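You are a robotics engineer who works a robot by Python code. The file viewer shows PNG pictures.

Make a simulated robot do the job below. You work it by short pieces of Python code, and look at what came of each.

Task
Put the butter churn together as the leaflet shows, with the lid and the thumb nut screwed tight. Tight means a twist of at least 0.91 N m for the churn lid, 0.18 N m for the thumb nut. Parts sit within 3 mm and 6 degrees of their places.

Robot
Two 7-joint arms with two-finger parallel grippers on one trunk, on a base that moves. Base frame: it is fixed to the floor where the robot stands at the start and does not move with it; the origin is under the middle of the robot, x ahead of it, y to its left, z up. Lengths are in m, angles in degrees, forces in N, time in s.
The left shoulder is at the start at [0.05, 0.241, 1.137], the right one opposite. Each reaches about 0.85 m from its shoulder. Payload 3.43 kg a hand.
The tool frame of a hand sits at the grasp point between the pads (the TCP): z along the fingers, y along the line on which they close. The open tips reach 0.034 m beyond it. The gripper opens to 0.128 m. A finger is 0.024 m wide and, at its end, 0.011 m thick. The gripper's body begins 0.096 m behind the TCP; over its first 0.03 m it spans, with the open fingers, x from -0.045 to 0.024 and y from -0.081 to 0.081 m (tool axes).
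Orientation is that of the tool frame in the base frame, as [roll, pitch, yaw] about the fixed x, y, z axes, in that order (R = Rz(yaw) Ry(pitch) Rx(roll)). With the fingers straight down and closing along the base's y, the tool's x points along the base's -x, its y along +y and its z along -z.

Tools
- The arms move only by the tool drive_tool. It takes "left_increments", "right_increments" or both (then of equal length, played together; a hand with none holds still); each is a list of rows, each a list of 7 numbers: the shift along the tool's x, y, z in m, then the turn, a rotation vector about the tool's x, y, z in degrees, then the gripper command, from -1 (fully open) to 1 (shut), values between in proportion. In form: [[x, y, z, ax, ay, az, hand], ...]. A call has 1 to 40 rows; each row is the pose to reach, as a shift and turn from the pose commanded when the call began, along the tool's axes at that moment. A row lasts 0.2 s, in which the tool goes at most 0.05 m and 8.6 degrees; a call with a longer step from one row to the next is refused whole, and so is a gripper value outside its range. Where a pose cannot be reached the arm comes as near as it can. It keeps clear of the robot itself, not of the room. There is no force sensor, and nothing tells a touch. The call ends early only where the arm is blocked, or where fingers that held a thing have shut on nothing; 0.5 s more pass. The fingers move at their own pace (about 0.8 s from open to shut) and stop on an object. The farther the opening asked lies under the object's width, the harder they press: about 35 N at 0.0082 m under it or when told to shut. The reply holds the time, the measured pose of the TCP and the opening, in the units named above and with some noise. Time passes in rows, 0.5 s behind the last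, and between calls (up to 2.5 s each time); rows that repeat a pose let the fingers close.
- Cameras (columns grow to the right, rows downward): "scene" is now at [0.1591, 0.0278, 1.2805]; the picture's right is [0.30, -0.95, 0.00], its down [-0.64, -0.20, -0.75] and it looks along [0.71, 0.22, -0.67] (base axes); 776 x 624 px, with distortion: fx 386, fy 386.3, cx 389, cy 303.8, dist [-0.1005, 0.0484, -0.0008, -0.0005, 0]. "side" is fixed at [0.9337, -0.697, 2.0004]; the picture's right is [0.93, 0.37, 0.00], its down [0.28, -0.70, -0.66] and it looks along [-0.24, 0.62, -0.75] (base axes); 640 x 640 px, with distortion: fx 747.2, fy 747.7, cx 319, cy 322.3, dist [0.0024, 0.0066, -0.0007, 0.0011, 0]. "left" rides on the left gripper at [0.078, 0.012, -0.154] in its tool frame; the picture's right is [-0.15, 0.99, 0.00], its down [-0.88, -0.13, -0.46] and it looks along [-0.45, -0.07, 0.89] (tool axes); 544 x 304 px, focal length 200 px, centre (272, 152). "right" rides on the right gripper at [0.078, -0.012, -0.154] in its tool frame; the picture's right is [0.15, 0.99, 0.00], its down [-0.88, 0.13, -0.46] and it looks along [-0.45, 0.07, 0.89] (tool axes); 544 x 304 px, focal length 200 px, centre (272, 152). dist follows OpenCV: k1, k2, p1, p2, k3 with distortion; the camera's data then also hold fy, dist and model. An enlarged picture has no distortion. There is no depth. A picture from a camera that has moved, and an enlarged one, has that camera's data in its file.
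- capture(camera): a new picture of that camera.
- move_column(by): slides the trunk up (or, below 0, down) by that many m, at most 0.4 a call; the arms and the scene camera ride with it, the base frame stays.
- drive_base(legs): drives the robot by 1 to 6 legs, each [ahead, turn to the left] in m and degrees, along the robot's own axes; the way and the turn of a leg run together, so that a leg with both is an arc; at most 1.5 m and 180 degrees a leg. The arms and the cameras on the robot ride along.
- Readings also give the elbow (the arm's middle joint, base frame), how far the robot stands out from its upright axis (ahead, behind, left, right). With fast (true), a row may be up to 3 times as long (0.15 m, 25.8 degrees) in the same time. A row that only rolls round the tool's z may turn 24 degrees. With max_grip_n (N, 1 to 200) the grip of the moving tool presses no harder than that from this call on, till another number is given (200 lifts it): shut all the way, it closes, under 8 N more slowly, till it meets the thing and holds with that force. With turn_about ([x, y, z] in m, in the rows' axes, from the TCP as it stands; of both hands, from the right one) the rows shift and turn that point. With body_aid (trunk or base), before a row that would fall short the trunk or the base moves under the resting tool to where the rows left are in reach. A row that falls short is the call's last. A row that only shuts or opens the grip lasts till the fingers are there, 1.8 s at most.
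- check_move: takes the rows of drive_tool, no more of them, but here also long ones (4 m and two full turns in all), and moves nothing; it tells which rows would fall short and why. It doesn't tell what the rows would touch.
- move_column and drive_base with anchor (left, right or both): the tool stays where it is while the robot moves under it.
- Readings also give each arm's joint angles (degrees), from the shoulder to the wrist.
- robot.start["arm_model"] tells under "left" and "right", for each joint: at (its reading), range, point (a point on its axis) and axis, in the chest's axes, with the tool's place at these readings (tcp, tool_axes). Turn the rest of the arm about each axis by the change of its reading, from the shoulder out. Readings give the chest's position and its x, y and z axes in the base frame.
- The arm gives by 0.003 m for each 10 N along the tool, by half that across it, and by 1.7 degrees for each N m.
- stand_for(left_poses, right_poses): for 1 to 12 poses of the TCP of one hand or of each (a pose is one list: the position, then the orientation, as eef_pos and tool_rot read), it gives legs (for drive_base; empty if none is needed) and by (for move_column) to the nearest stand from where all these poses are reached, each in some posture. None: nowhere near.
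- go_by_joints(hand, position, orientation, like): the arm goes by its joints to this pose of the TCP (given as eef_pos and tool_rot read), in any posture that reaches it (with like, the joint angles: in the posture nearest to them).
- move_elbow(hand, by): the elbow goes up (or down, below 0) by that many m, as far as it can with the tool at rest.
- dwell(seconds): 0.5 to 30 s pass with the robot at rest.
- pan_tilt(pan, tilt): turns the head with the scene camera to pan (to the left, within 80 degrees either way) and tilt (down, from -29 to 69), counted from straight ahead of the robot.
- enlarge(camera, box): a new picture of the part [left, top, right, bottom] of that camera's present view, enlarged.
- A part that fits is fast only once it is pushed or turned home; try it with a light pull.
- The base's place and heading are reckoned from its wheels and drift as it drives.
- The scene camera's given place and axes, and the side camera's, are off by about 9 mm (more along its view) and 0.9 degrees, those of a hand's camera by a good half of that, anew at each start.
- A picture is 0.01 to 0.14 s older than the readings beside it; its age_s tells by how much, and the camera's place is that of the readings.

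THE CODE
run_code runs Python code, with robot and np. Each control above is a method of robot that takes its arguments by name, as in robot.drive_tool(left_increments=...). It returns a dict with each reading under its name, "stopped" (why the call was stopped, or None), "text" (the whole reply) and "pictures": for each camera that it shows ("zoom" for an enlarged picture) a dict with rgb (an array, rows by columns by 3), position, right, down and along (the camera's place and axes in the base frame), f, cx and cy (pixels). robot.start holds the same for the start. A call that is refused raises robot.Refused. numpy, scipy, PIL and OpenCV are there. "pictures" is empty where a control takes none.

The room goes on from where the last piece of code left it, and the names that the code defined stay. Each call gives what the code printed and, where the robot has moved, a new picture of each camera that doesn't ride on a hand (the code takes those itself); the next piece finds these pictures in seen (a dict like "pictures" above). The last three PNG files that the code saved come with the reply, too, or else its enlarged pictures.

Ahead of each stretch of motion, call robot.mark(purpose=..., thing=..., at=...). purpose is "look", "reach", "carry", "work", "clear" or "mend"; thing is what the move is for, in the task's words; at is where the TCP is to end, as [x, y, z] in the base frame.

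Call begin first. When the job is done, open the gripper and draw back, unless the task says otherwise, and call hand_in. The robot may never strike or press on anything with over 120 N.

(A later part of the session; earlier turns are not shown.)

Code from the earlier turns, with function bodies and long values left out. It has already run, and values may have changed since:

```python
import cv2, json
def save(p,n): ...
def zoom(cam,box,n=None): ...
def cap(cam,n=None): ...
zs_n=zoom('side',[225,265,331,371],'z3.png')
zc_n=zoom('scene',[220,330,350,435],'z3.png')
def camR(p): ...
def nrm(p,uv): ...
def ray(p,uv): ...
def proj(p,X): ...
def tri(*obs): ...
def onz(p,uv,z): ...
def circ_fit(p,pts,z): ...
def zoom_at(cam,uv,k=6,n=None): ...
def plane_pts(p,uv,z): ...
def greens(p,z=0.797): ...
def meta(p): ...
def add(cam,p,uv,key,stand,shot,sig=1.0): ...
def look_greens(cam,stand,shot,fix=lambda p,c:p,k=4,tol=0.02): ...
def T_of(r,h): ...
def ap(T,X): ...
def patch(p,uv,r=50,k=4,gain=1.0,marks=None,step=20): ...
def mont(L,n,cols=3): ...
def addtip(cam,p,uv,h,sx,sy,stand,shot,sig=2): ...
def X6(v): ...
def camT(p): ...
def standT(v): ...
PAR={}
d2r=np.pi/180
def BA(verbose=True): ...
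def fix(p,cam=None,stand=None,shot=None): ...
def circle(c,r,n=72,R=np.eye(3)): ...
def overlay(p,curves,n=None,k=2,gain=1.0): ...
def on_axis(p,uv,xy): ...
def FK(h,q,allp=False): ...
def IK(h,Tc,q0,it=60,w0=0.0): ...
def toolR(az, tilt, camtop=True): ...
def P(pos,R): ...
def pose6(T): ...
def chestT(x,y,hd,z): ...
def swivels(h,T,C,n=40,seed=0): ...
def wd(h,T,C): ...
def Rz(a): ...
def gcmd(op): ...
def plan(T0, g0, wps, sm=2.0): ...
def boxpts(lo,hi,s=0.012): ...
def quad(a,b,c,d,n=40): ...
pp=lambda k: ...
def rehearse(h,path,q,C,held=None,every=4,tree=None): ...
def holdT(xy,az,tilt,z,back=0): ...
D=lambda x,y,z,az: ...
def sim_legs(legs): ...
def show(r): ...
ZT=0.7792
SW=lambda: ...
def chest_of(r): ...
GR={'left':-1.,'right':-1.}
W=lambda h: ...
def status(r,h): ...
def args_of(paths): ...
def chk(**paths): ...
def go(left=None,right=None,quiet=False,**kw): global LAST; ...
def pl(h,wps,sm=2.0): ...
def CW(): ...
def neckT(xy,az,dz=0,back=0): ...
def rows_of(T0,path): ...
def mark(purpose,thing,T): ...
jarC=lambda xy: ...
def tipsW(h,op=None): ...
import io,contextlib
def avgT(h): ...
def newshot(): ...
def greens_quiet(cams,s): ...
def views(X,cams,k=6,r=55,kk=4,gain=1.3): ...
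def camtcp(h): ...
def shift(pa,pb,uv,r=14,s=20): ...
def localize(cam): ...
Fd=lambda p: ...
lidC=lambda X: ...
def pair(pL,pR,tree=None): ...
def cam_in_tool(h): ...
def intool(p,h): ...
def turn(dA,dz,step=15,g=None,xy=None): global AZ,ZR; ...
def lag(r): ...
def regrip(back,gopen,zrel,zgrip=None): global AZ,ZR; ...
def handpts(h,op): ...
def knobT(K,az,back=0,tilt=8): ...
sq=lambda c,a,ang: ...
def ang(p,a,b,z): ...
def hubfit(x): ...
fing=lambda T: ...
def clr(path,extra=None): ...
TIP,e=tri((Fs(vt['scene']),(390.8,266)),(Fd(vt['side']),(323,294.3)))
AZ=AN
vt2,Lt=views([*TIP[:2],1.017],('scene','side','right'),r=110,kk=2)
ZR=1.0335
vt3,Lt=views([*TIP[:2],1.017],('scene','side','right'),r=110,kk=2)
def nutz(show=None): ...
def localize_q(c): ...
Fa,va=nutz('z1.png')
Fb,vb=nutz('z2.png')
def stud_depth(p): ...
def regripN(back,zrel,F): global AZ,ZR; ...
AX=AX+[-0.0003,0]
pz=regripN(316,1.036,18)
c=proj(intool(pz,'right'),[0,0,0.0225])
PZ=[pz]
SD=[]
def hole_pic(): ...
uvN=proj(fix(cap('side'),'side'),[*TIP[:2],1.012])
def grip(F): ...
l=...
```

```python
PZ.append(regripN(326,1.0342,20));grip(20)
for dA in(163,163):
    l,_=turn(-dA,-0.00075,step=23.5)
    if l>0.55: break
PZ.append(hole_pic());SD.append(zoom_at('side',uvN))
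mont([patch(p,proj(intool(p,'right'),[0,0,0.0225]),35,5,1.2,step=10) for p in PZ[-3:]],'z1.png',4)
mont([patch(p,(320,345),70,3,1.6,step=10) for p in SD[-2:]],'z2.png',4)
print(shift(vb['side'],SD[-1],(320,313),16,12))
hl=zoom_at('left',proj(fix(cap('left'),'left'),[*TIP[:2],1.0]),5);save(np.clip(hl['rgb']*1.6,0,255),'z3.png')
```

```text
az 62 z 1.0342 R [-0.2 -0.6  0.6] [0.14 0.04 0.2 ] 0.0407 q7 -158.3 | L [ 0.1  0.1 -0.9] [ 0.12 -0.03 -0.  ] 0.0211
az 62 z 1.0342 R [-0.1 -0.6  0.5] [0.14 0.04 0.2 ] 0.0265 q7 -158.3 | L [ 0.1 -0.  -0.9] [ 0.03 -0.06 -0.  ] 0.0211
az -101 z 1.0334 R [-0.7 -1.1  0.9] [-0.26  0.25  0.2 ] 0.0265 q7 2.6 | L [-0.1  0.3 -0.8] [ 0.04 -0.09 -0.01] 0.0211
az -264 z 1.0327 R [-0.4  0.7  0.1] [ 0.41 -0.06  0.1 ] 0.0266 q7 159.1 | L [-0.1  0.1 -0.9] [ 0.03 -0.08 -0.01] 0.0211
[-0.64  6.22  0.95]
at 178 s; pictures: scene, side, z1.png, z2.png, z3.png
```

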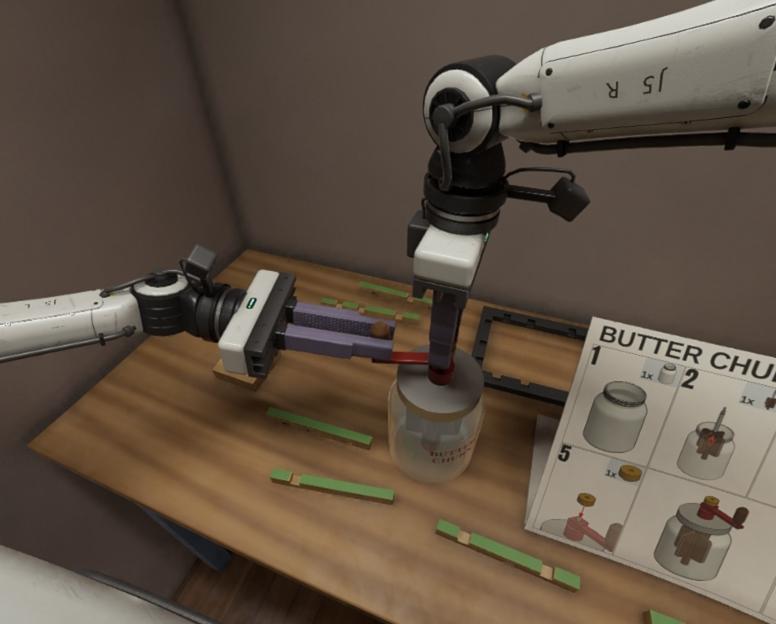

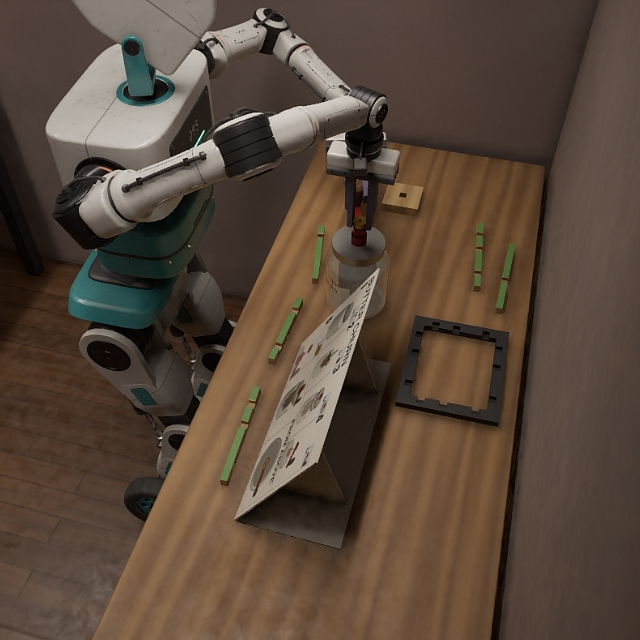

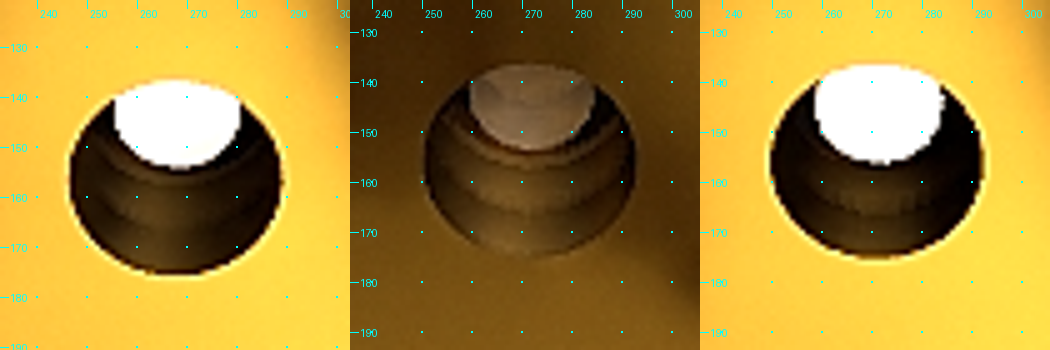

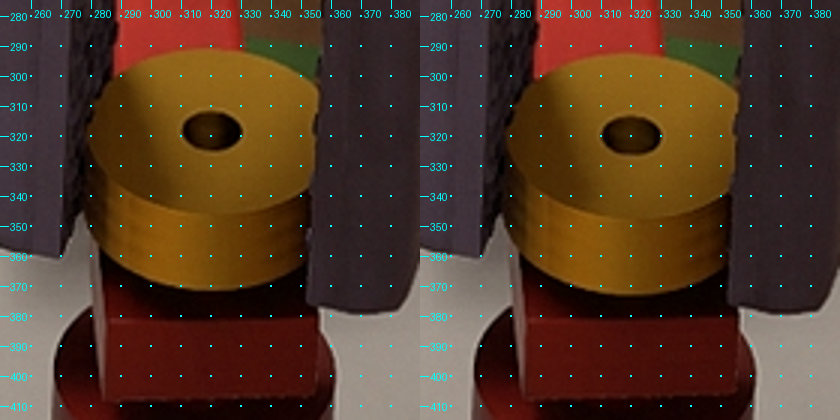

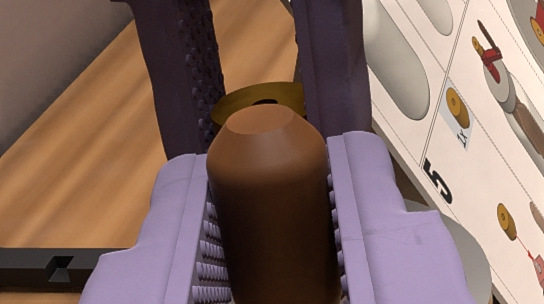

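```python
PZ.append(regripN(326,1.0335,20));grip(20)
for dA in(92,92,71,71):
    l,_=turn(-dA,-0.0004,step=23.7)
    if l>0.5: break
PZ.append(hole_pic());SD.append(zoom_at('side',uvN))
mont([patch(p,proj(intool(p,'right'),[0,0,0.0225]),35,5,1.2,step=10) for p in PZ[-3:]],'z1.png',4)
mont([patch(p,(320,345),70,3,1.6,step=10) for p in SD[-2:]],'z2.png',4)
print(shift(vb['side'],SD[-1],(320,313),16,14))
```

```text
az 62 z 1.0335 R [ 1.3 -0.1 -0.2] [0.18 0.13 0.3 ] 0.0396 q7 -158.5 | L [ 0.1  0.2 -1. ] [-0.06 -0.11 -0.01] 0.0211
az 62 z 1.0335 R [ 1.  -0.1 -0.1] [0.14 0.04 0.  ] 0.0271 q7 -158.1 | L [ 0.1  0.1 -0.9] [ 0.02 -0.05 -0.1 ] 0.021
az -30 z 1.0331 R [ 0.8 -0.3 -0. ] [-0.09  0.05  0.  ] 0.0271 q7 -66.8 | L [-0.   0.3 -0.8] [ 0.02 -0.04 -0.2 ] 0.021
az -122 z 1.0327 R [ 0.5 -0.9  1.3] [-0.17  0.11 -0.1 ] 0.0271 q7 23.7 | L [-0.   0.4 -0.9] [-0.01  0.01 -0.1 ] 0.021
az -193 z 1.0323 R [0.4 0.3 1.1] [-0.22 -0.05  0.5 ] 0.0268 q7 92.1 | L [ 1.   0.6 -0.2] [ 0.1  -0.27 -0.22] 0.0211
az -264 z 1.0319 R [-1.   1.1  0.3] [-0.  -0.   0.2] 0.0271 q7 159.4 | L [ 1.   0.5 -0.3] [ 0.08 -0.19  0.09] 0.0211
[-2.14  6.74  0.95]
at 189 s; pictures: scene, side, z1.png, z2.png
```

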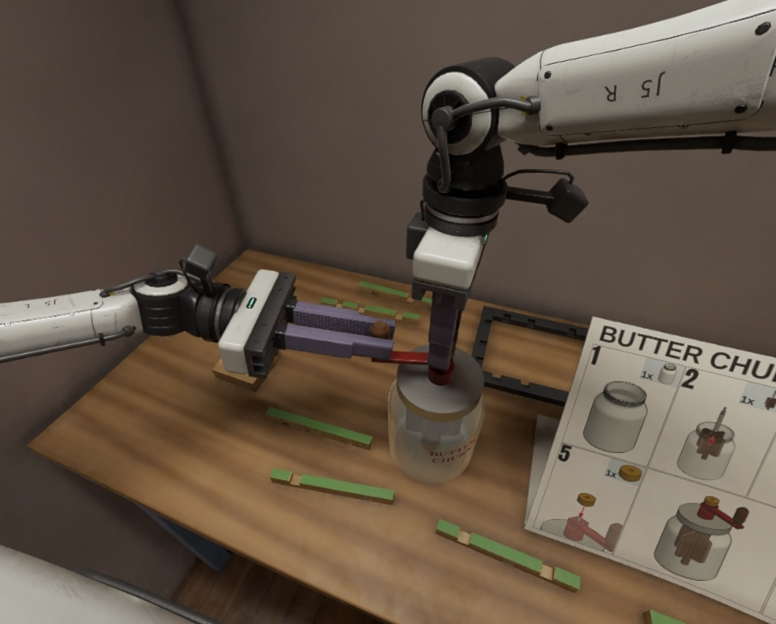

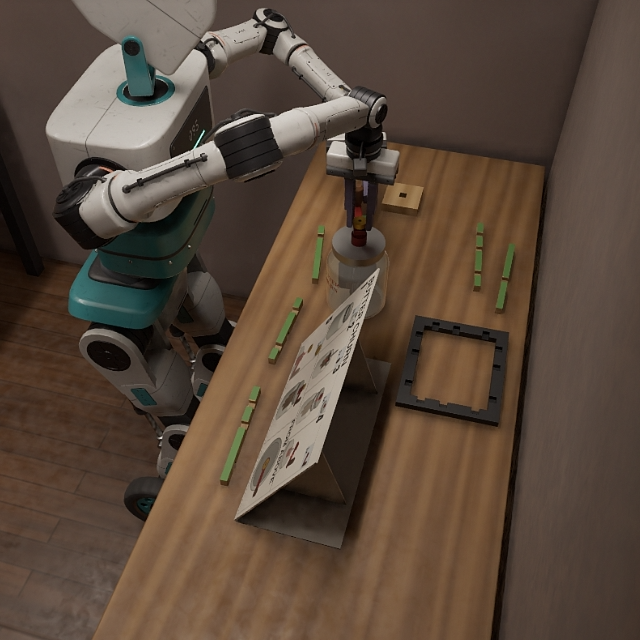

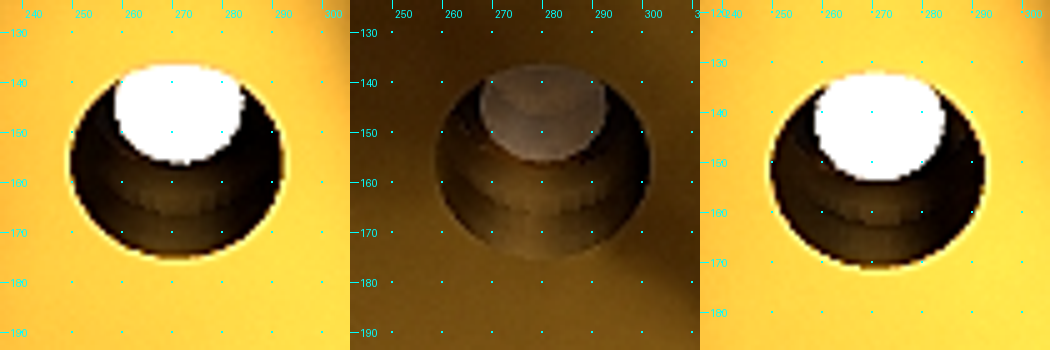

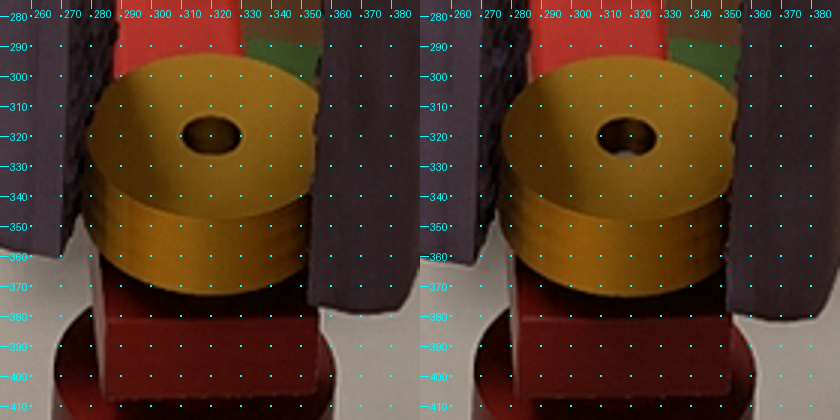

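```python
uvB=proj(fix(cap('side'),'side'),[0.555,0.47,1.03])
def defl():
    p=zoom_at('side',uvB);return p
d0=defl()
grip(200);d1=defl()
print(robot.check_move(**args_of({'right':[(D(*AX,ZR,AZ-a),1.0) for a in(4,8,11)]}))['text'])
DD=[]
for dA in(4,4):
    l,_=turn(-dA,0,step=4);DD.append(defl());camtcp('left')
    if l>0.85: break
u=proj(fix(d0),ap(W('left'),[0.012,0.016,-0.01]));print(u)
print([shift(d0,p,u,25,10) for p in [d1]+DD])
save(np.clip(DD[-1]['rgb']*1.5,0,255),'z1.png')
```

```text
az -264 z 1.0319 R [-0.6  1.   0.3] [ 0.11 -0.09  0.1 ] 0.0269 q7 159.5 | L [ 1.2  0.4 -0.3] [-0.04 -0.17  0.29] 0.0211
every row is in reach
az -268 z 1.0319 R [-0.   0.4  0.4] [0.09 0.3  0.4 ] 0.0267 q7 162.7 | L [ 1.3  0.6 -0.3] [-0.05 -0.14  0.29] 0.0211
left cam-cmd [ 1.5  1.7 -1. ] fk-cmd [ 1.4  0.  -0.1]
az -272 z 1.0319 R [-0.8 -0.1  0.5] [0.3  0.09 0.3 ] 0.0268 q7 166.6 | L [ 1.3  0.5 -0.3] [ 0.03 -0.08  0.19] 0.0211
left cam-cmd [ 1.   1.6 -1.2] fk-cmd [ 1.   0.3 -0.7]
[265.4987 250.3377]
[array([1.96, 0.95, 0.91]), array([ 2.57, -0.34,  0.6 ]), array([ 0.36, -0.78,  0.41])]
at 191 s; pictures: scene, side, z1.png
```

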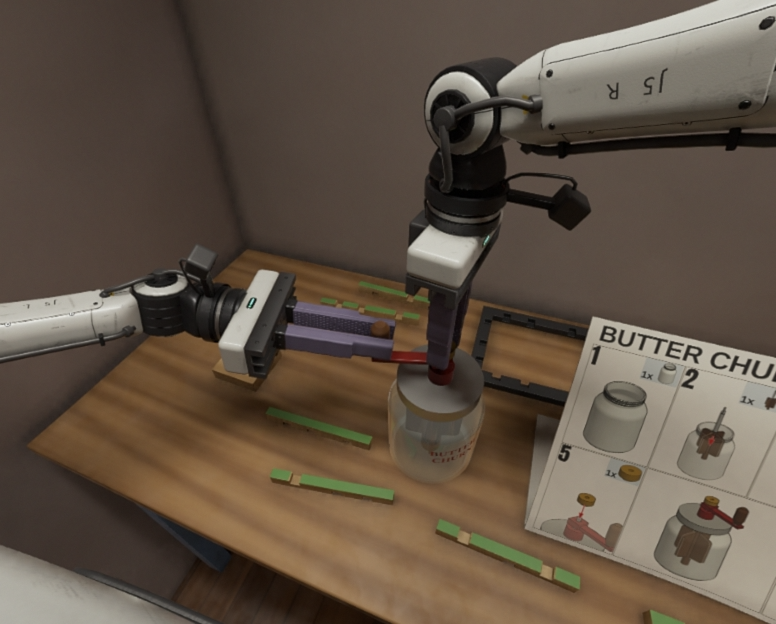

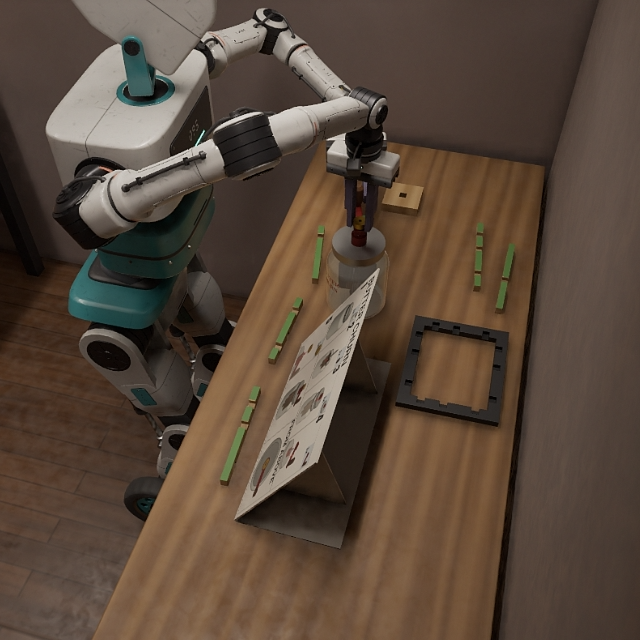

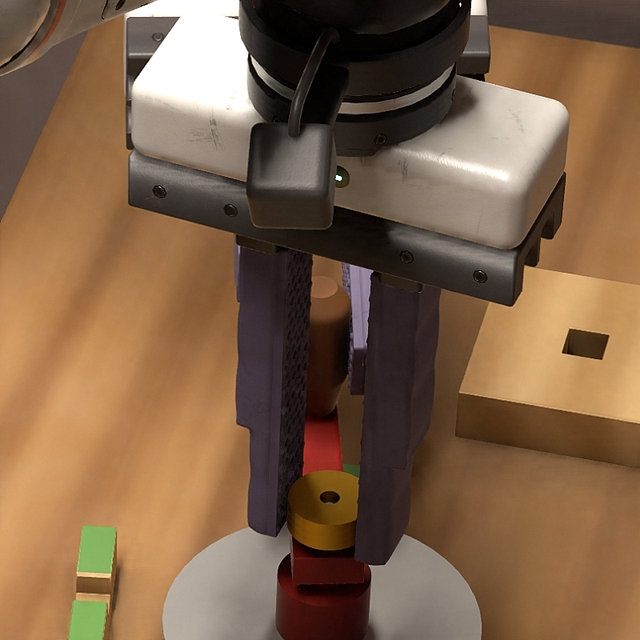

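```python
PZ.append(hole_pic())
PZ.append(regripN(250,1.0322,200));camtcp('left')
Fs=localize('scene')
vn,Ln=views([*TIP[:2],1.002],('scene','side'),r=100,kk=4,gain=1.8);mont(Ln,'z2.png')
mont([patch(p,proj(intool(p,'right'),[0,0,0.0225]),35,5,1.2,step=10) for p in PZ[-4:]],'z1.png',4)
```

```text
az -22 z 1.0322 R [-0.1  3.1  1. ] [ 0.28 -0.11  0.1 ] 0.0397 q7 -74.6 | L [ 0.7  0.1 -0.4] [ 0.03 -0.06 -0.  ] 0.0211
left cam-cmd [ 1.9  0.9 -0.8] fk-cmd [ 0.9 -0.5  0.4]
scene 11 corr [ 0.1 -0.  -0.1 -0.   0.2 -0. ] med res 0.16
scene [382.9 309.5]; side [319.4 318. ];
at 194 s; pictures: scene, side, z2.png, z1.png
```

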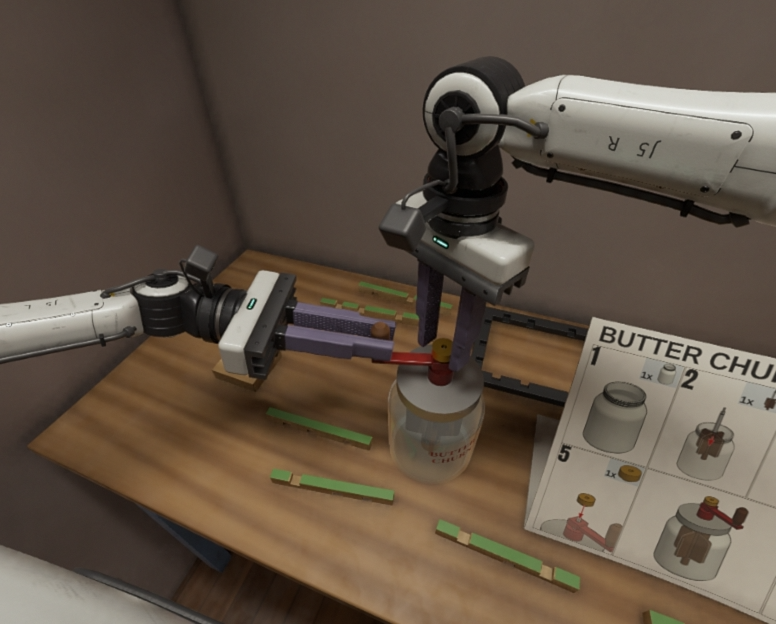

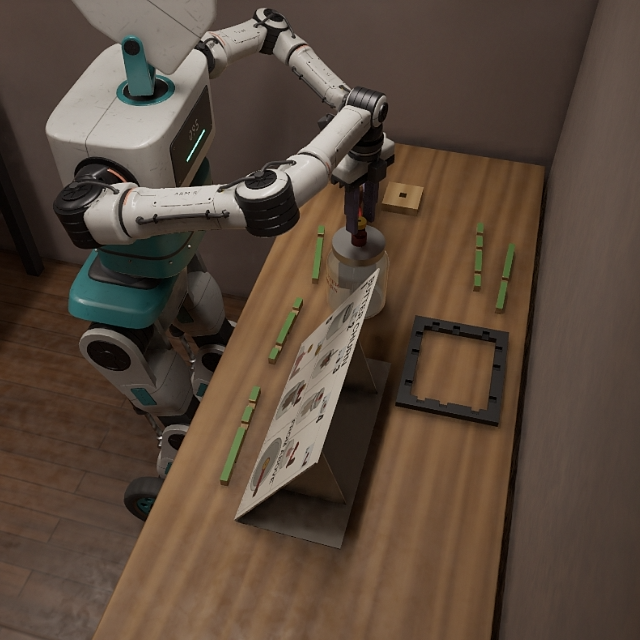

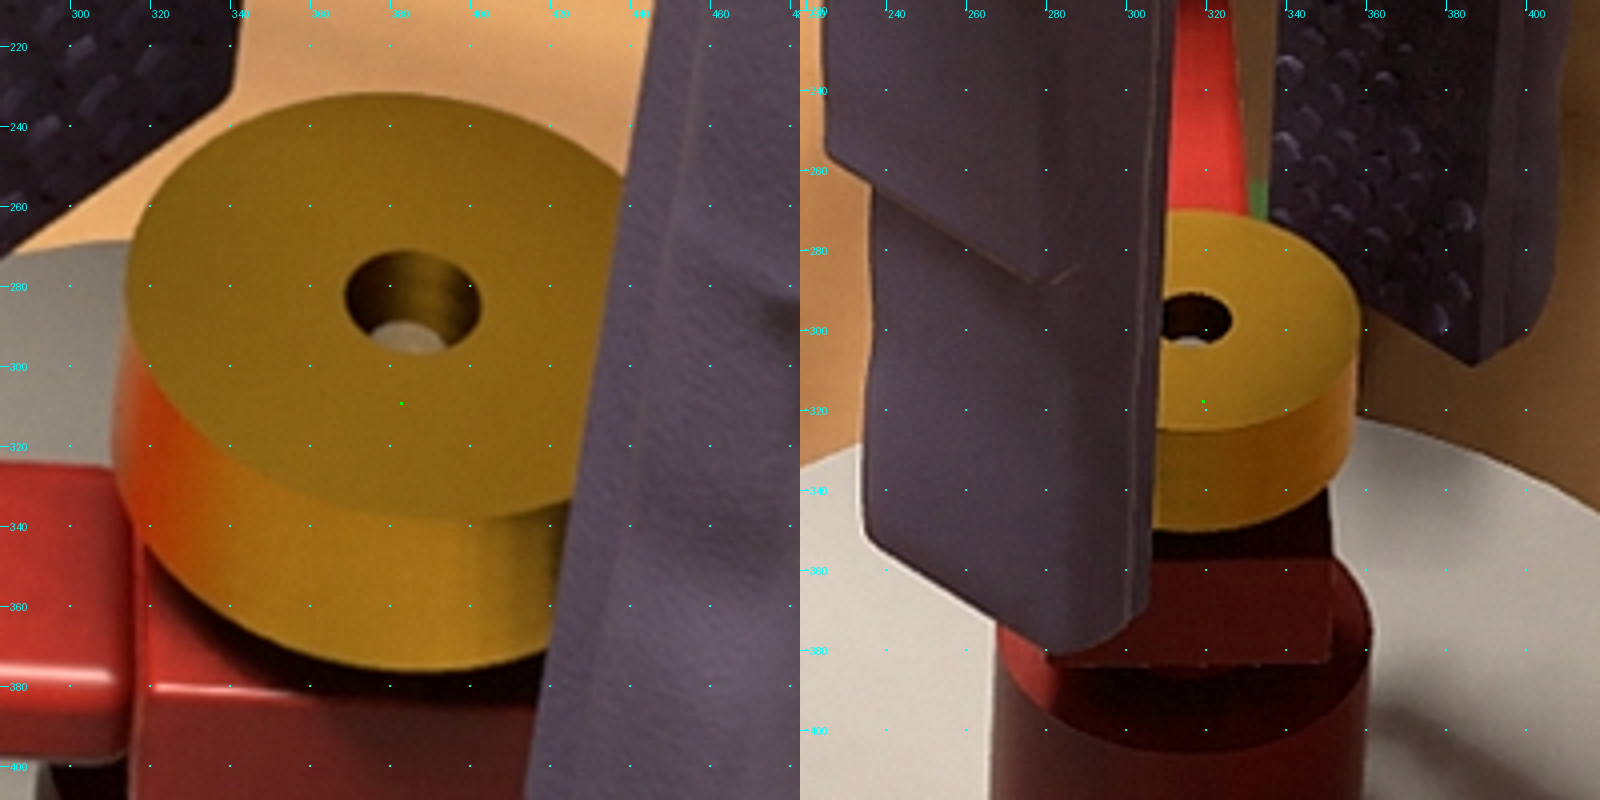

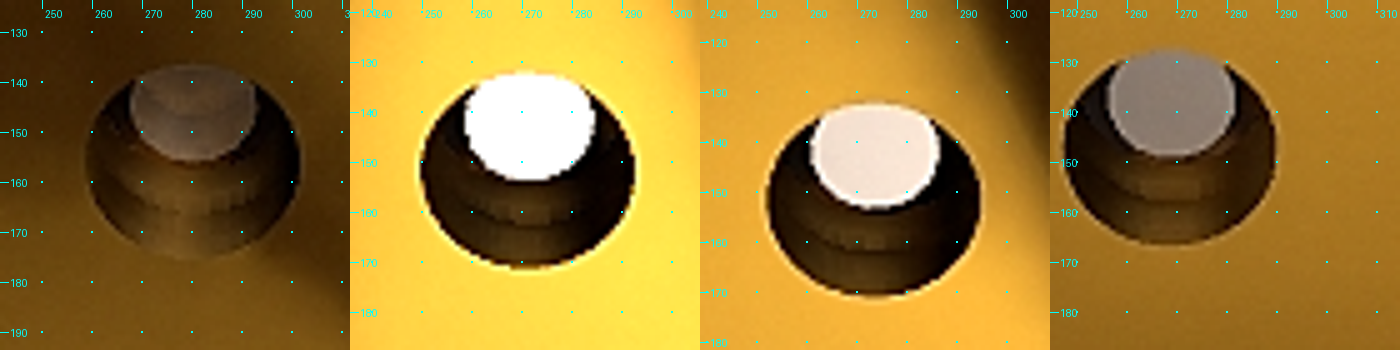

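```python
Xn,e=tri((Fs(vn['scene']),(385.7,284)),(Fd(vn['side']),(316.7,297.2)));print('nut top',Xn,e)
# crank top from its near edge (0.0119 from the axis)
for cam,F,uv,azn in(('scene',Fs,(350,382.3),203),('side',Fd,(330,357.3),293)):
    o,d=ray(F(vn[cam]),uv);n=np.array([np.cos(azn*d2r),np.sin(azn*d2r),0]);t=(0.0118-(o-Xn)@n)/(d@n);print(cam,'crank top',(o+t*d)[2],Xn[2]-(o+t*d)[2])
print('nut height on table',pp('nut')[2]-ZT,'crank',pp('crank')[2]-ZT,'stick top',PAR['gz'])
fn=fix(zc_n,'scene',stand=0,shot=0);fsn=fix(zs_n,'side')
print('stick corner top/bottom',tri((fn,(235,198)),(fsn,(434,196))),on_axis(fn,(249,243),tri((fn,(235,198)),(fsn,(434,196)))[0][:2]))
c=onz(fsn,(298,566),PAR['gz'][0]);print(on_axis(fsn,(299,602),c[:2]))
ht=intool(PZ[-1],'right')
for z in(0.021,0.022): print(ap(W('right'),onz(ht,(268.5,147),z))-np.r_[AX,0])
print(Xn[:2]-AX);camtcp('right')
```

```text
nut top [0.5818 0.4047 1.0109] [0.0001 0.0001]
scene crank top 0.994830507011605 0.01611330701452296
side crank top 0.9947421803943381 0.016201633631789836
nut height on table 0.01575185577728655 crank 0.011397262752403825 stick top [0.7988]
stick corner top/bottom (array([0.4649, 0.3474, 0.7986]), array([0.0002, 0.0002])) (np.float64(0.7793497853393899), np.float64(0.0006176475358099096))
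(np.float64(0.7792310635269137), np.float64(0.0005461873857195104))
[-0.0021 -0.0013  1.0112]
[-0.0017 -0.0014  1.0102]
[-0.0007 -0.0005]
right cam-cmd [1.9 0.7 0.7] fk-cmd [0.2 1.5 1.9]
at 194 s; pictures: none, as the robot has not moved
```

```python
AX=AX+[-0.0012,-0.001]
r=go(right=[(D(*AX,ZR,AZ),GR['right']),(D(*AX,ZR,AZ),1.0)],quiet=True,max_grip_n=200);lag(r)
PZ.append(hole_pic())
for dA in(12,12,12,12):
    l,_=turn(-dA,-0.0003,step=6);PZ.append(hole_pic())
    if l>0.75: break
mont([patch(p,proj(intool(p,'right'),[0,0,0.0215]),30,5,1.0,step=10) for p in PZ[-5:]],'z1.png',5)
```

```text
az -22 z 1.0322 R [0.3 0.2 0.6] [ 0.15 -0.17 -0.1 ] 0.027 q7 -74.2 | L [ 0.7  0.1 -0.4] [-0.07 -0.1  -0.2 ] 0.0211
az -34 z 1.0319 R [0.4 0.2 0.9] [ 0.17 -0.11  0.  ] 0.0267 q7 -62.2 | L [ 0.8  0.1 -0.4] [-0.04 -0.18 -0.21] 0.0211
az -46 z 1.0316 R [ 0.7 -0.2  1.1] [-0.   -0.14  1.  ] 0.0266 q7 -51.3 | L [ 2.1 -1.1  0.4] [ 0.05 -0.41 -0.23] 0.0211
at 197 s; pictures: scene, side, z1.png
```

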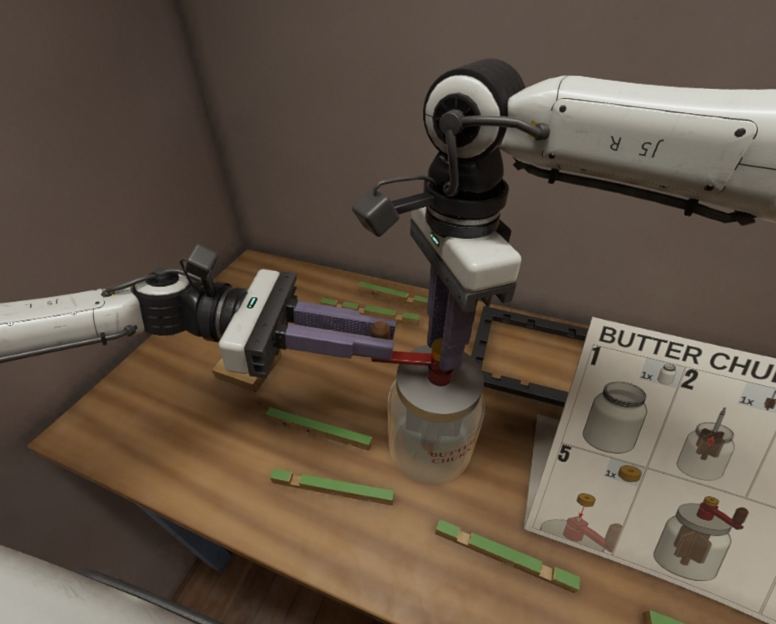

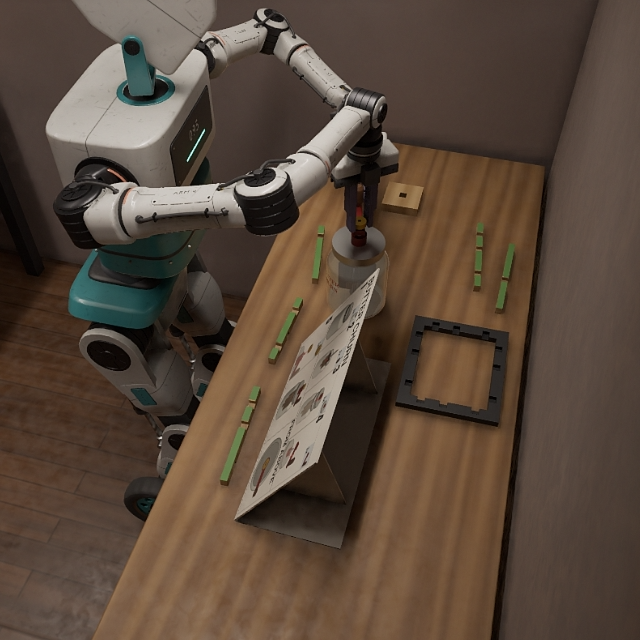

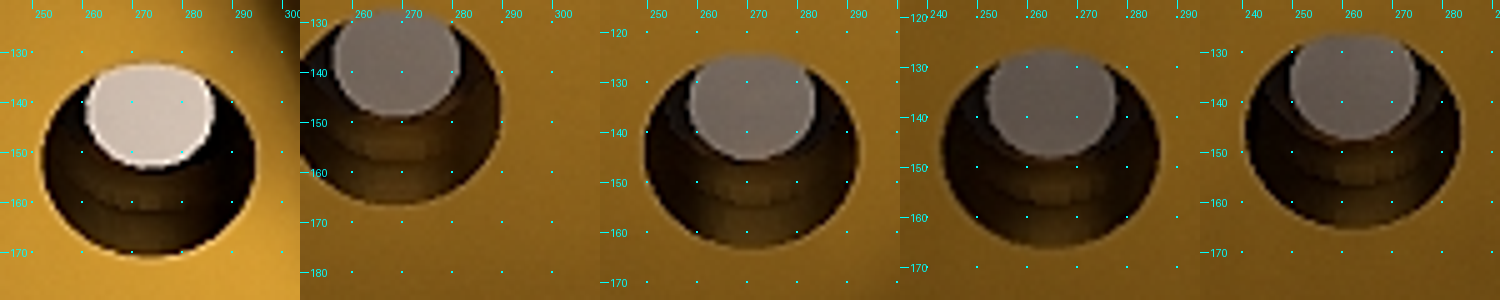

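```python
def paddle(c,a,z0=0.8175,z1=0.8985,R=0.0405,t=0.003):
    pts=[[R,s*t,z] for s in(-1,1) for z in np.linspace(z0,z1,14)]+[[rr,s*t,z0] for s in(-1,1) for rr in np.linspace(0.01,R,7)]
    return np.vstack([np.array(pts)@Rz(a+90*k).T+np.r_[c,0] for k in range(4)])
def contrast(p,lo=2,hi=98):
    q=dict(p);im=p['rgb'].astype(float);a,b=np.percentile(im,[lo,hi]);q['rgb']=np.clip((im-a)/(b-a)*255,0,255).astype(np.uint8);return q
Fs=localize('scene')
pa=zoom_at('scene',proj(fix(cap('scene'),'scene'),[*Xn[:2],0.84]),9)
overlay(contrast(Fs(pa)),[paddle(Xn[:2],24)],'z1.png',k=2)
pb=zoom_at('side',proj(fix(cap('side'),'side'),[*Xn[:2],0.88]),9)
overlay(contrast(Fd(pb)),[paddle(Xn[:2],24)],'z2.png',k=2)
pc=zoom_at('right',proj(fix(cap('right'),'right'),[0.57,0.435,0.995]),2.6);save(cv2.resize(pc['rgb'],None,fx=2,fy=2,interpolation=cv2.INTER_CUBIC),'z3.png')
```

```text
scene 11 corr [ 0.1 -0.  -0.1 -0.1  0.1 -0. ] med res 0.13
at 197 s; pictures: z1.png, z2.png, z3.png
```

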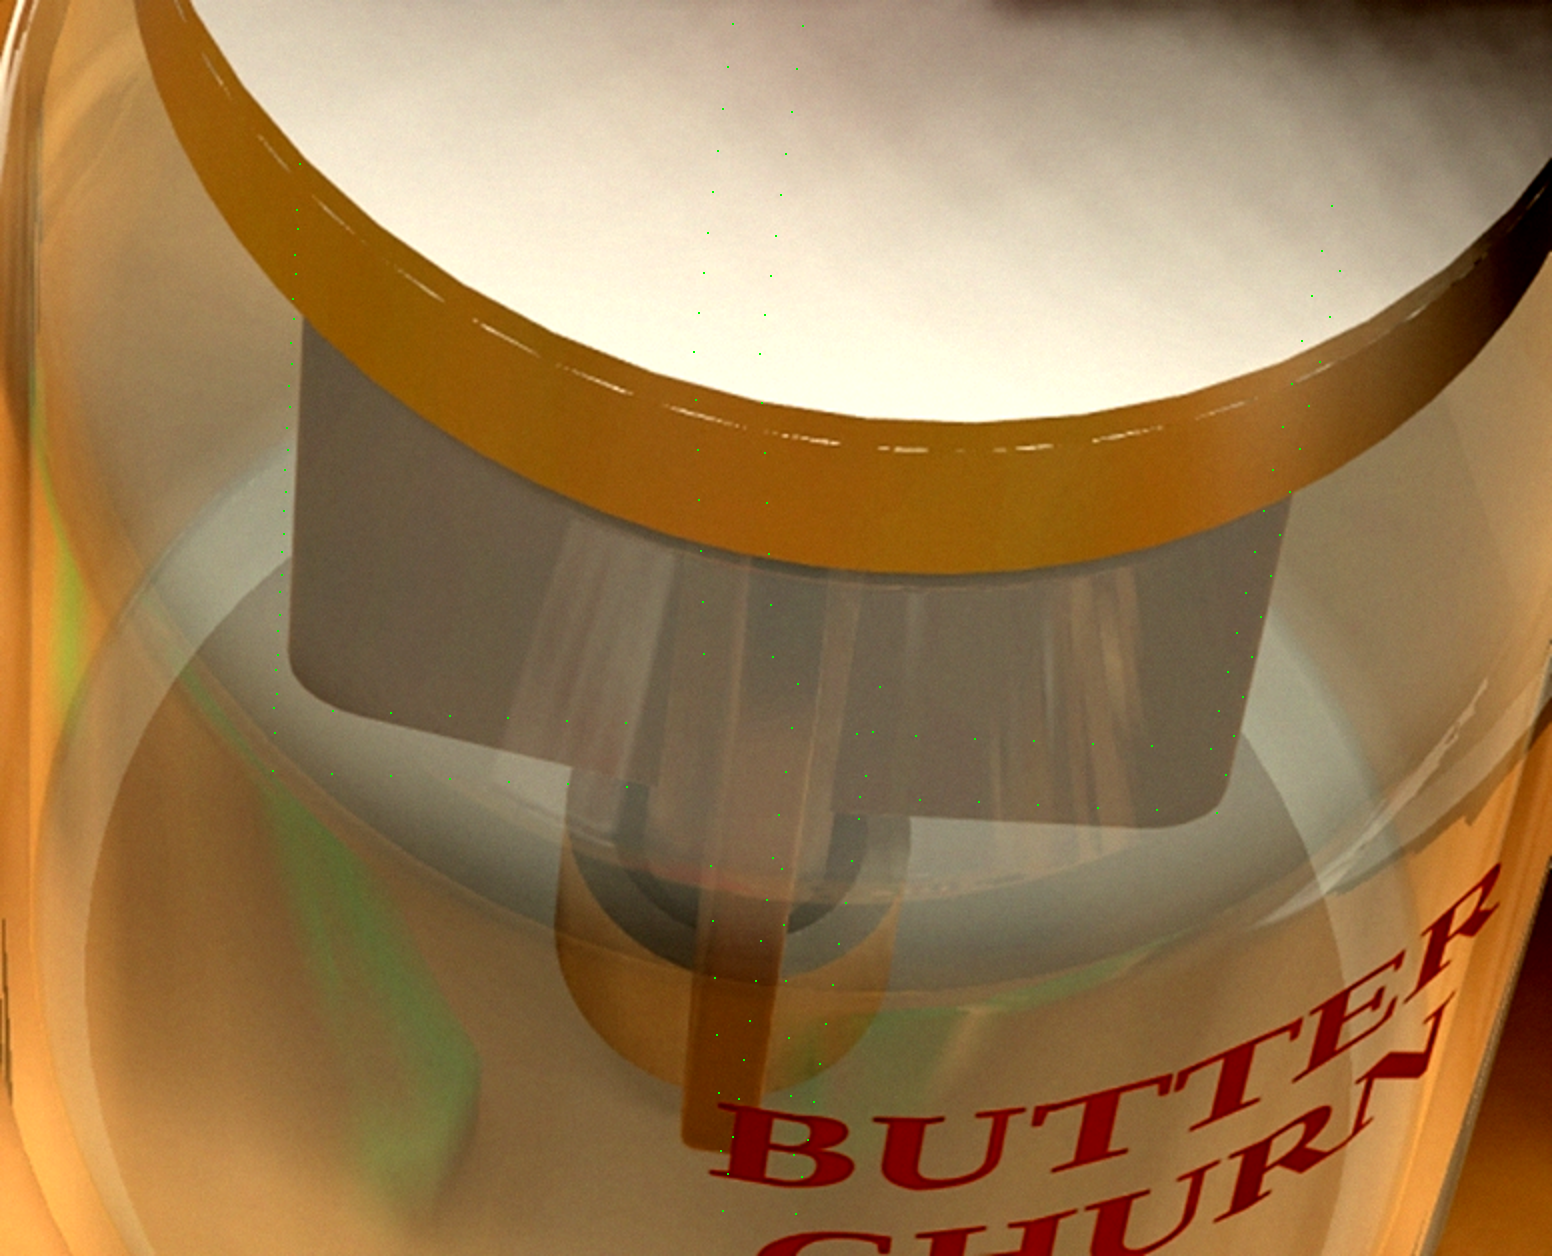

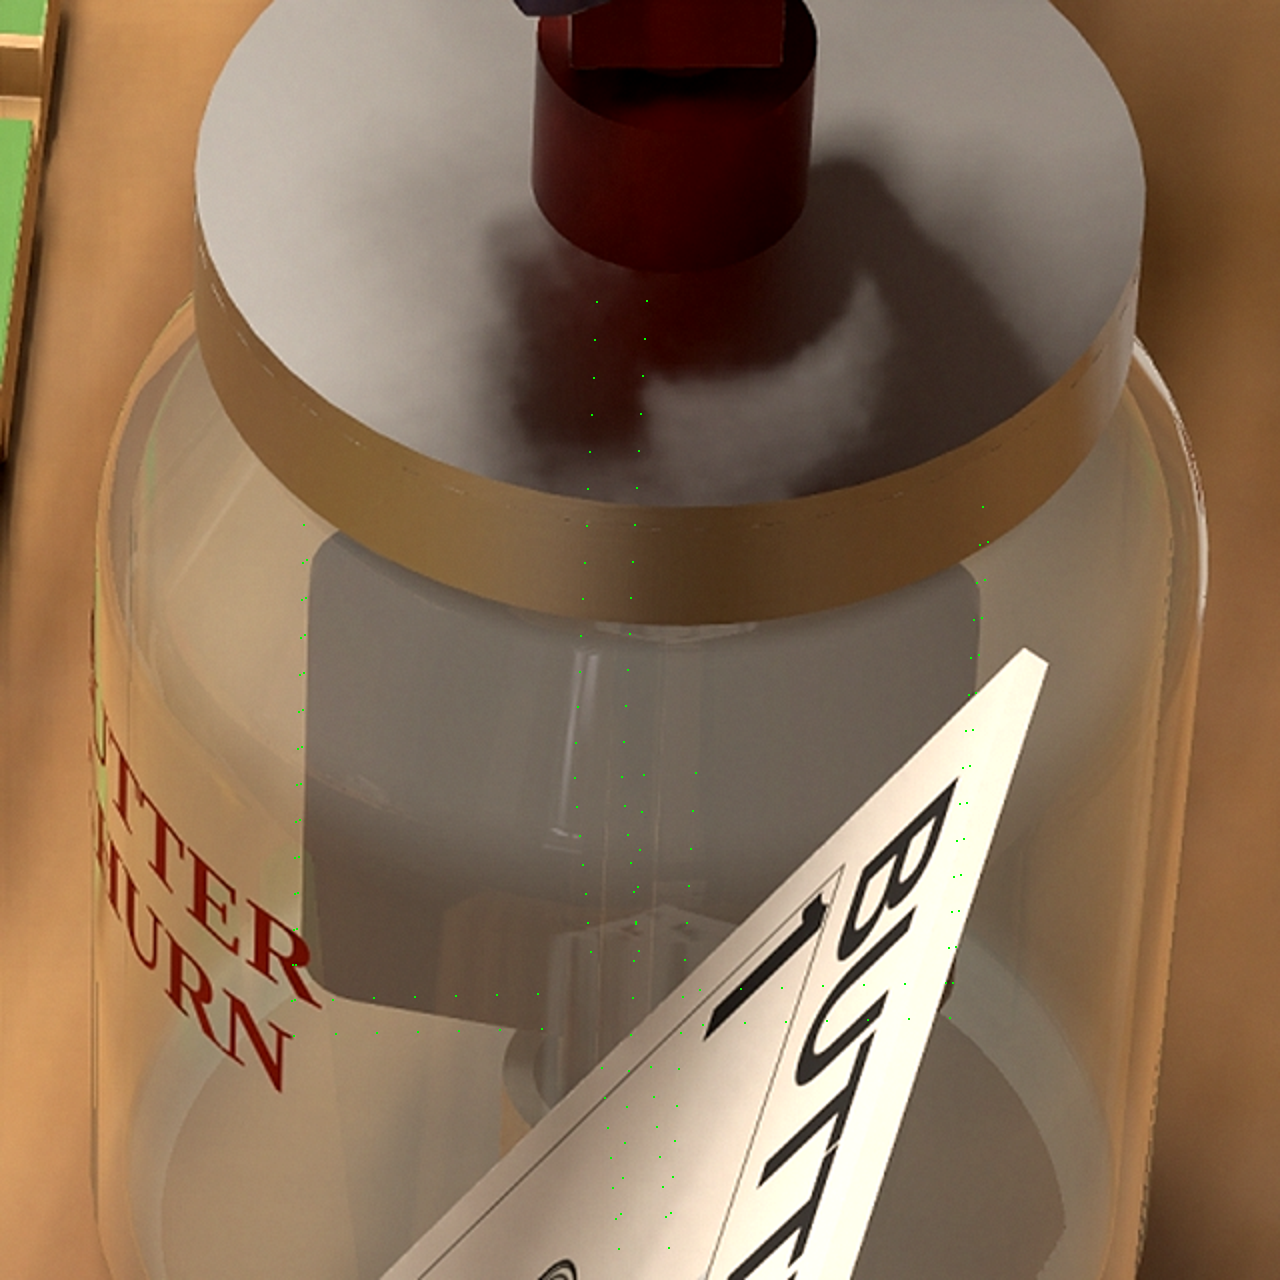

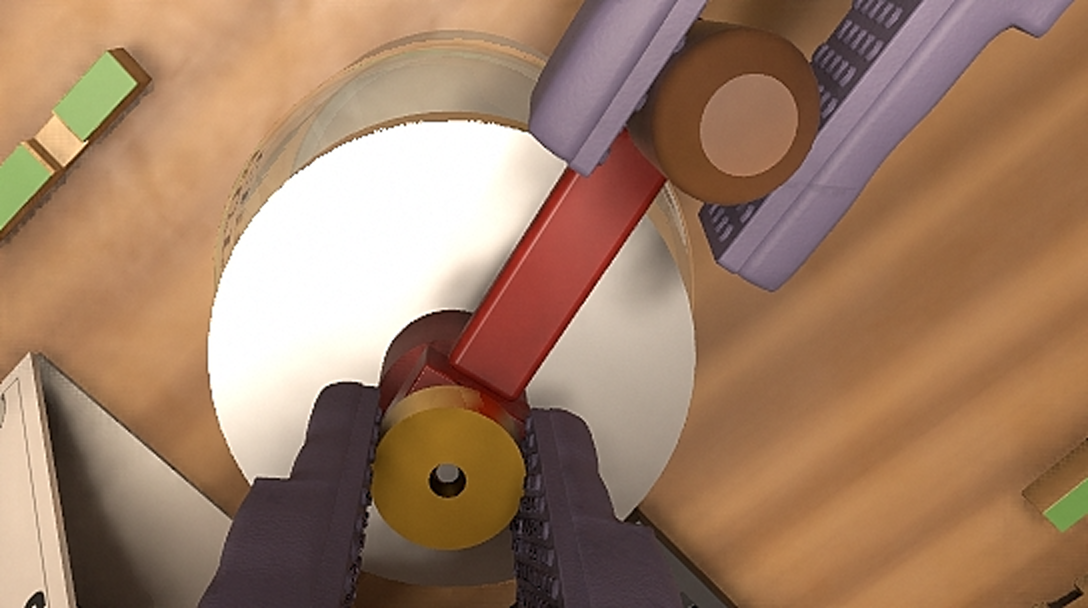

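```python
uvP=proj(fix(cap('scene'),'scene'),[*Xn[:2],0.84])
def angles(n):
    F=localize_q('scene');p=zoom_at('scene',uvP,9);k=zoom_at('scene',proj(fix(cap('scene'),'scene'),[0.567,0.44,1.01]),6)
    return F,p,k
A0=angles(0)
l,_=turn(3.0,0.0006,step=1.5)
if l>-0.35: l,_=turn(2.0,0,step=1)
A1=angles(1)
L=[]
for F,p,k in(A0,A1):
    L.append(patch(contrast(p),(365,480),110,3,1.0))
    L.append(patch(k,(390,330),330,1,1.3,step=50))
mont(L,'z1.png',2)
```

```text
az -43 z 1.0322 R [ 0.8 -0.1  0.6] [ 0.   -0.14 -0.2 ] 0.0266 q7 -53.3 | L [ 0.5  0.4 -0.2] [-0.08 -0.08  0.1 ] 0.0211
az -41 z 1.0322 R [1.  1.4 0.7] [-0.07 -0.08 -0.3 ] 0.0266 q7 -55.3 | L [-0.   0.3 -0.1] [-0.17 -0.11  0.1 ] 0.0211
at 199 s; pictures: scene, side, z1.png
```

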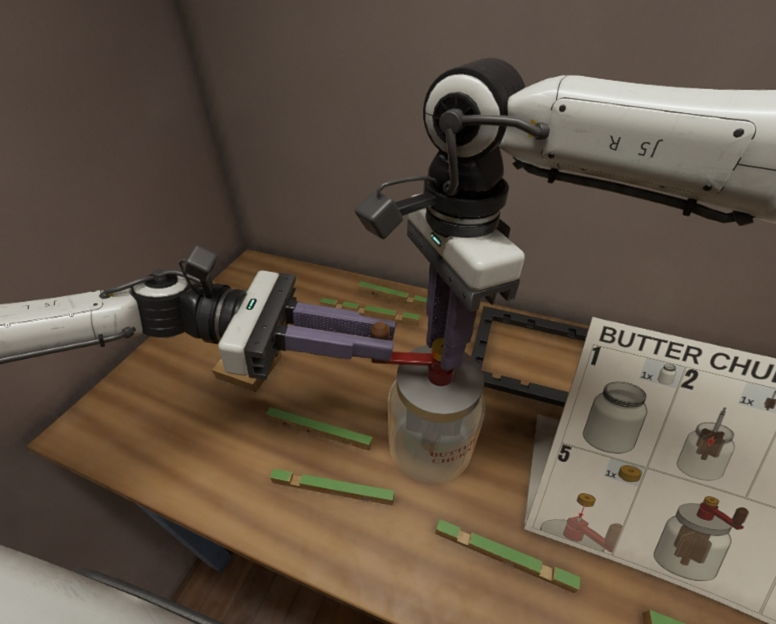

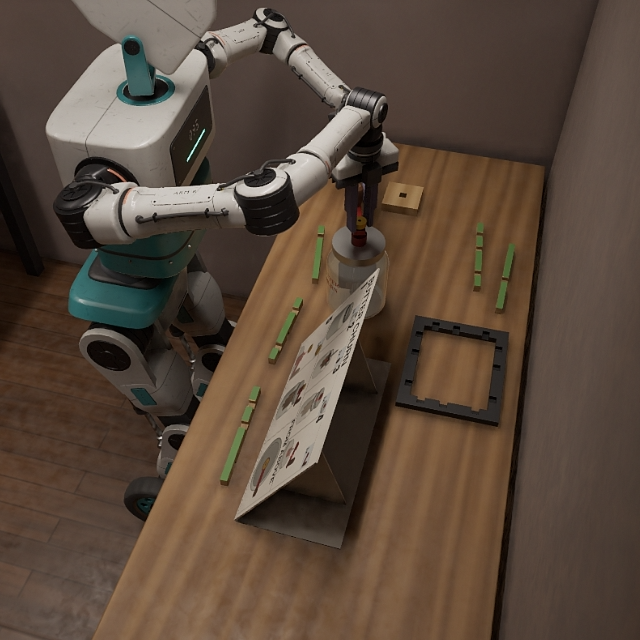

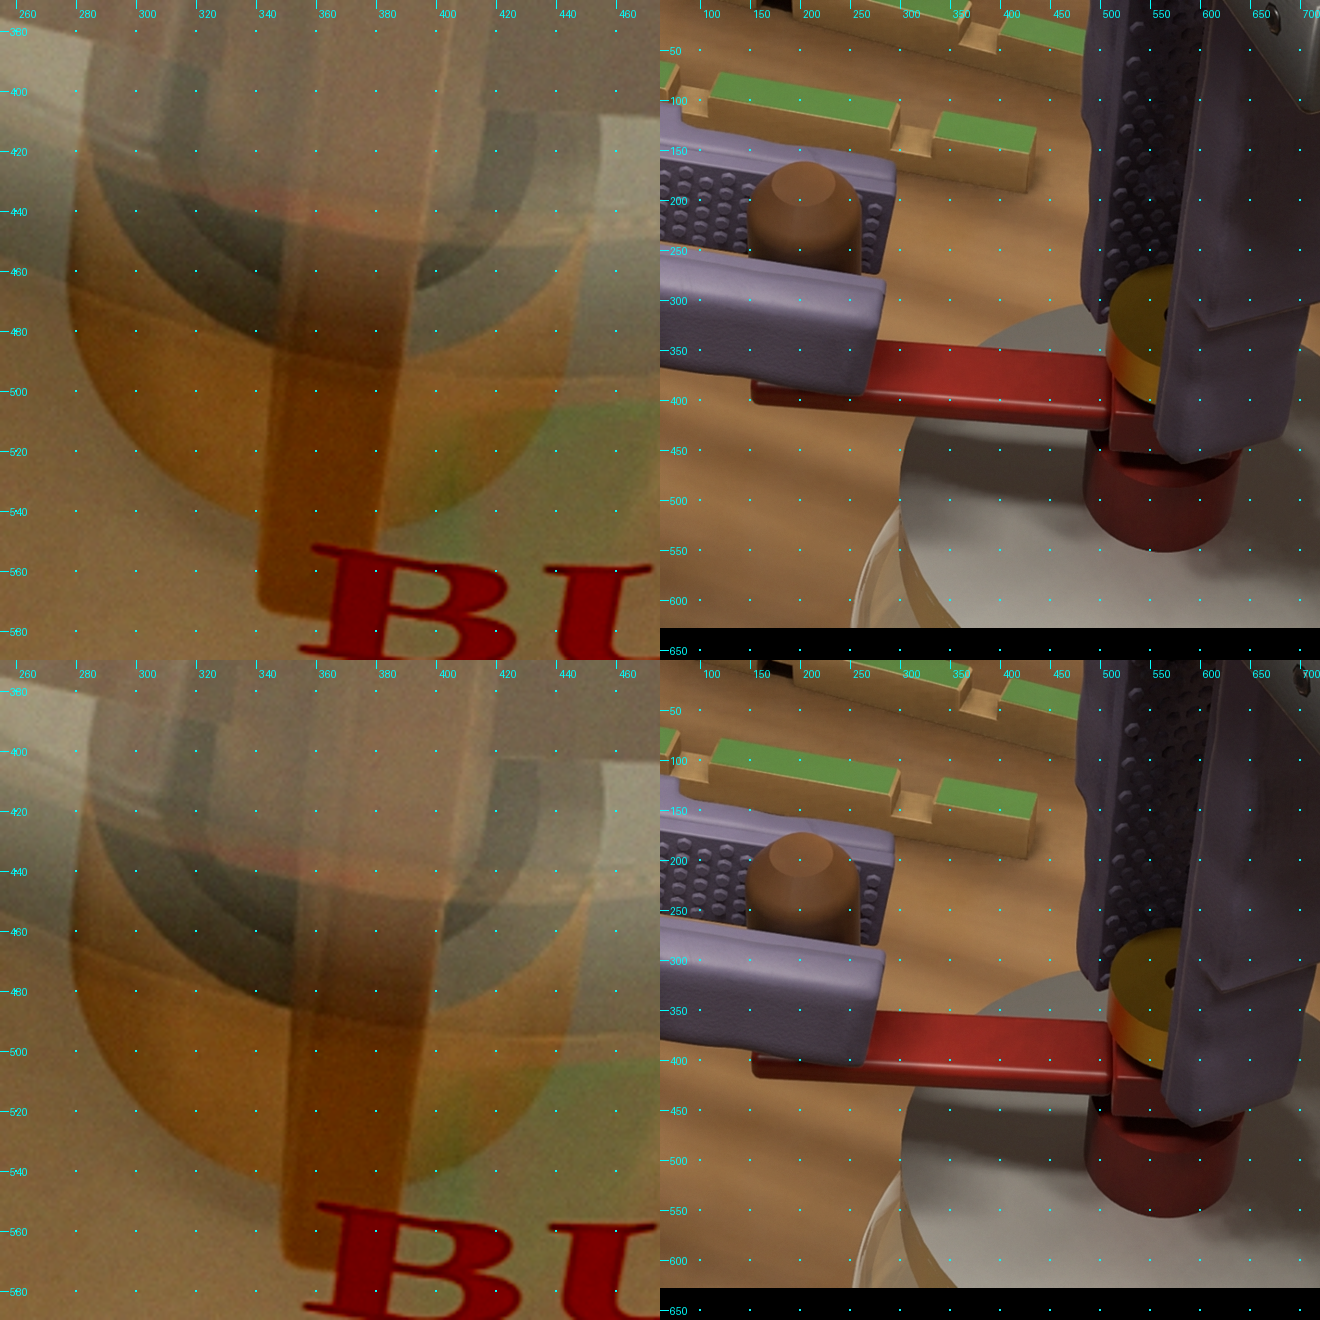

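```python
from scipy.ndimage import map_coordinates
def paddle_angle(F,p,tip,pin):
    q=F(p);o,d=ray(q,pin);c0=Xn[:2].copy();t=(c0-o[:2])@d[:2]/(d[:2]@d[:2]);c=o[:2]+t*d[:2]
    o,d=ray(q,tip);a=d[:2]@d[:2];b=(o[:2]-c)@d[:2];cc=(o[:2]-c)@(o[:2]-c)-0.0395**2;t=(-b-np.sqrt(b*b-a*cc))/a;X=o+t*d
    return round(np.degrees(np.arctan2(*(X[:2]-c)[::-1]))%90,1),X[2].round(4),c
print(paddle_angle(*A0[:2],(359,568),(369.5,403)),paddle_angle(*A1[:2],(367,566),(372.5,403)))
for (F,p,k),u in((A0,(203.5,184)),(A1,(201,195))):
    X=onz(F(k),u,1.0413);print('knob',X,np.degrees(np.arctan2(*(X[:2]-Xn[:2])[::-1]))%90)
pc=zoom_at('right',proj(fix(cap('right'),'right'),[0.57,0.435,0.995]),3.2);q=fix(pc)
def crankM(c,a,z=0.9948):
    pts=[[x,s*0.0075,-0.003] for s in(-1,1) for x in np.linspace(0.012,0.065,12)];return np.vstack([np.array(pts)@Rz(a).T+np.r_[c,z],circle(np.r_[c,z]+Rz(a)@[0.0743,0,0.0465],0.006,24),circle(np.r_[c,1.0109],0.0141,36)])
cN=onz(q,proj(intool(pc,'right'),[0,0,0.0218]),1.0109)[:2]
overlay(q,[crankM(cN,113)],'z1.png',k=3)
```

```text
(np.float64(17.8), np.float64(0.8276), array([0.5819, 0.4044])) (np.float64(18.8), np.float64(0.8285), array([0.582 , 0.4041]))
knob [0.5539 0.4728 1.0413] 22.260466410020896
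knob [0.5524 0.4728 1.0413] 23.337267330063483
at 199 s; pictures: z1.png
```

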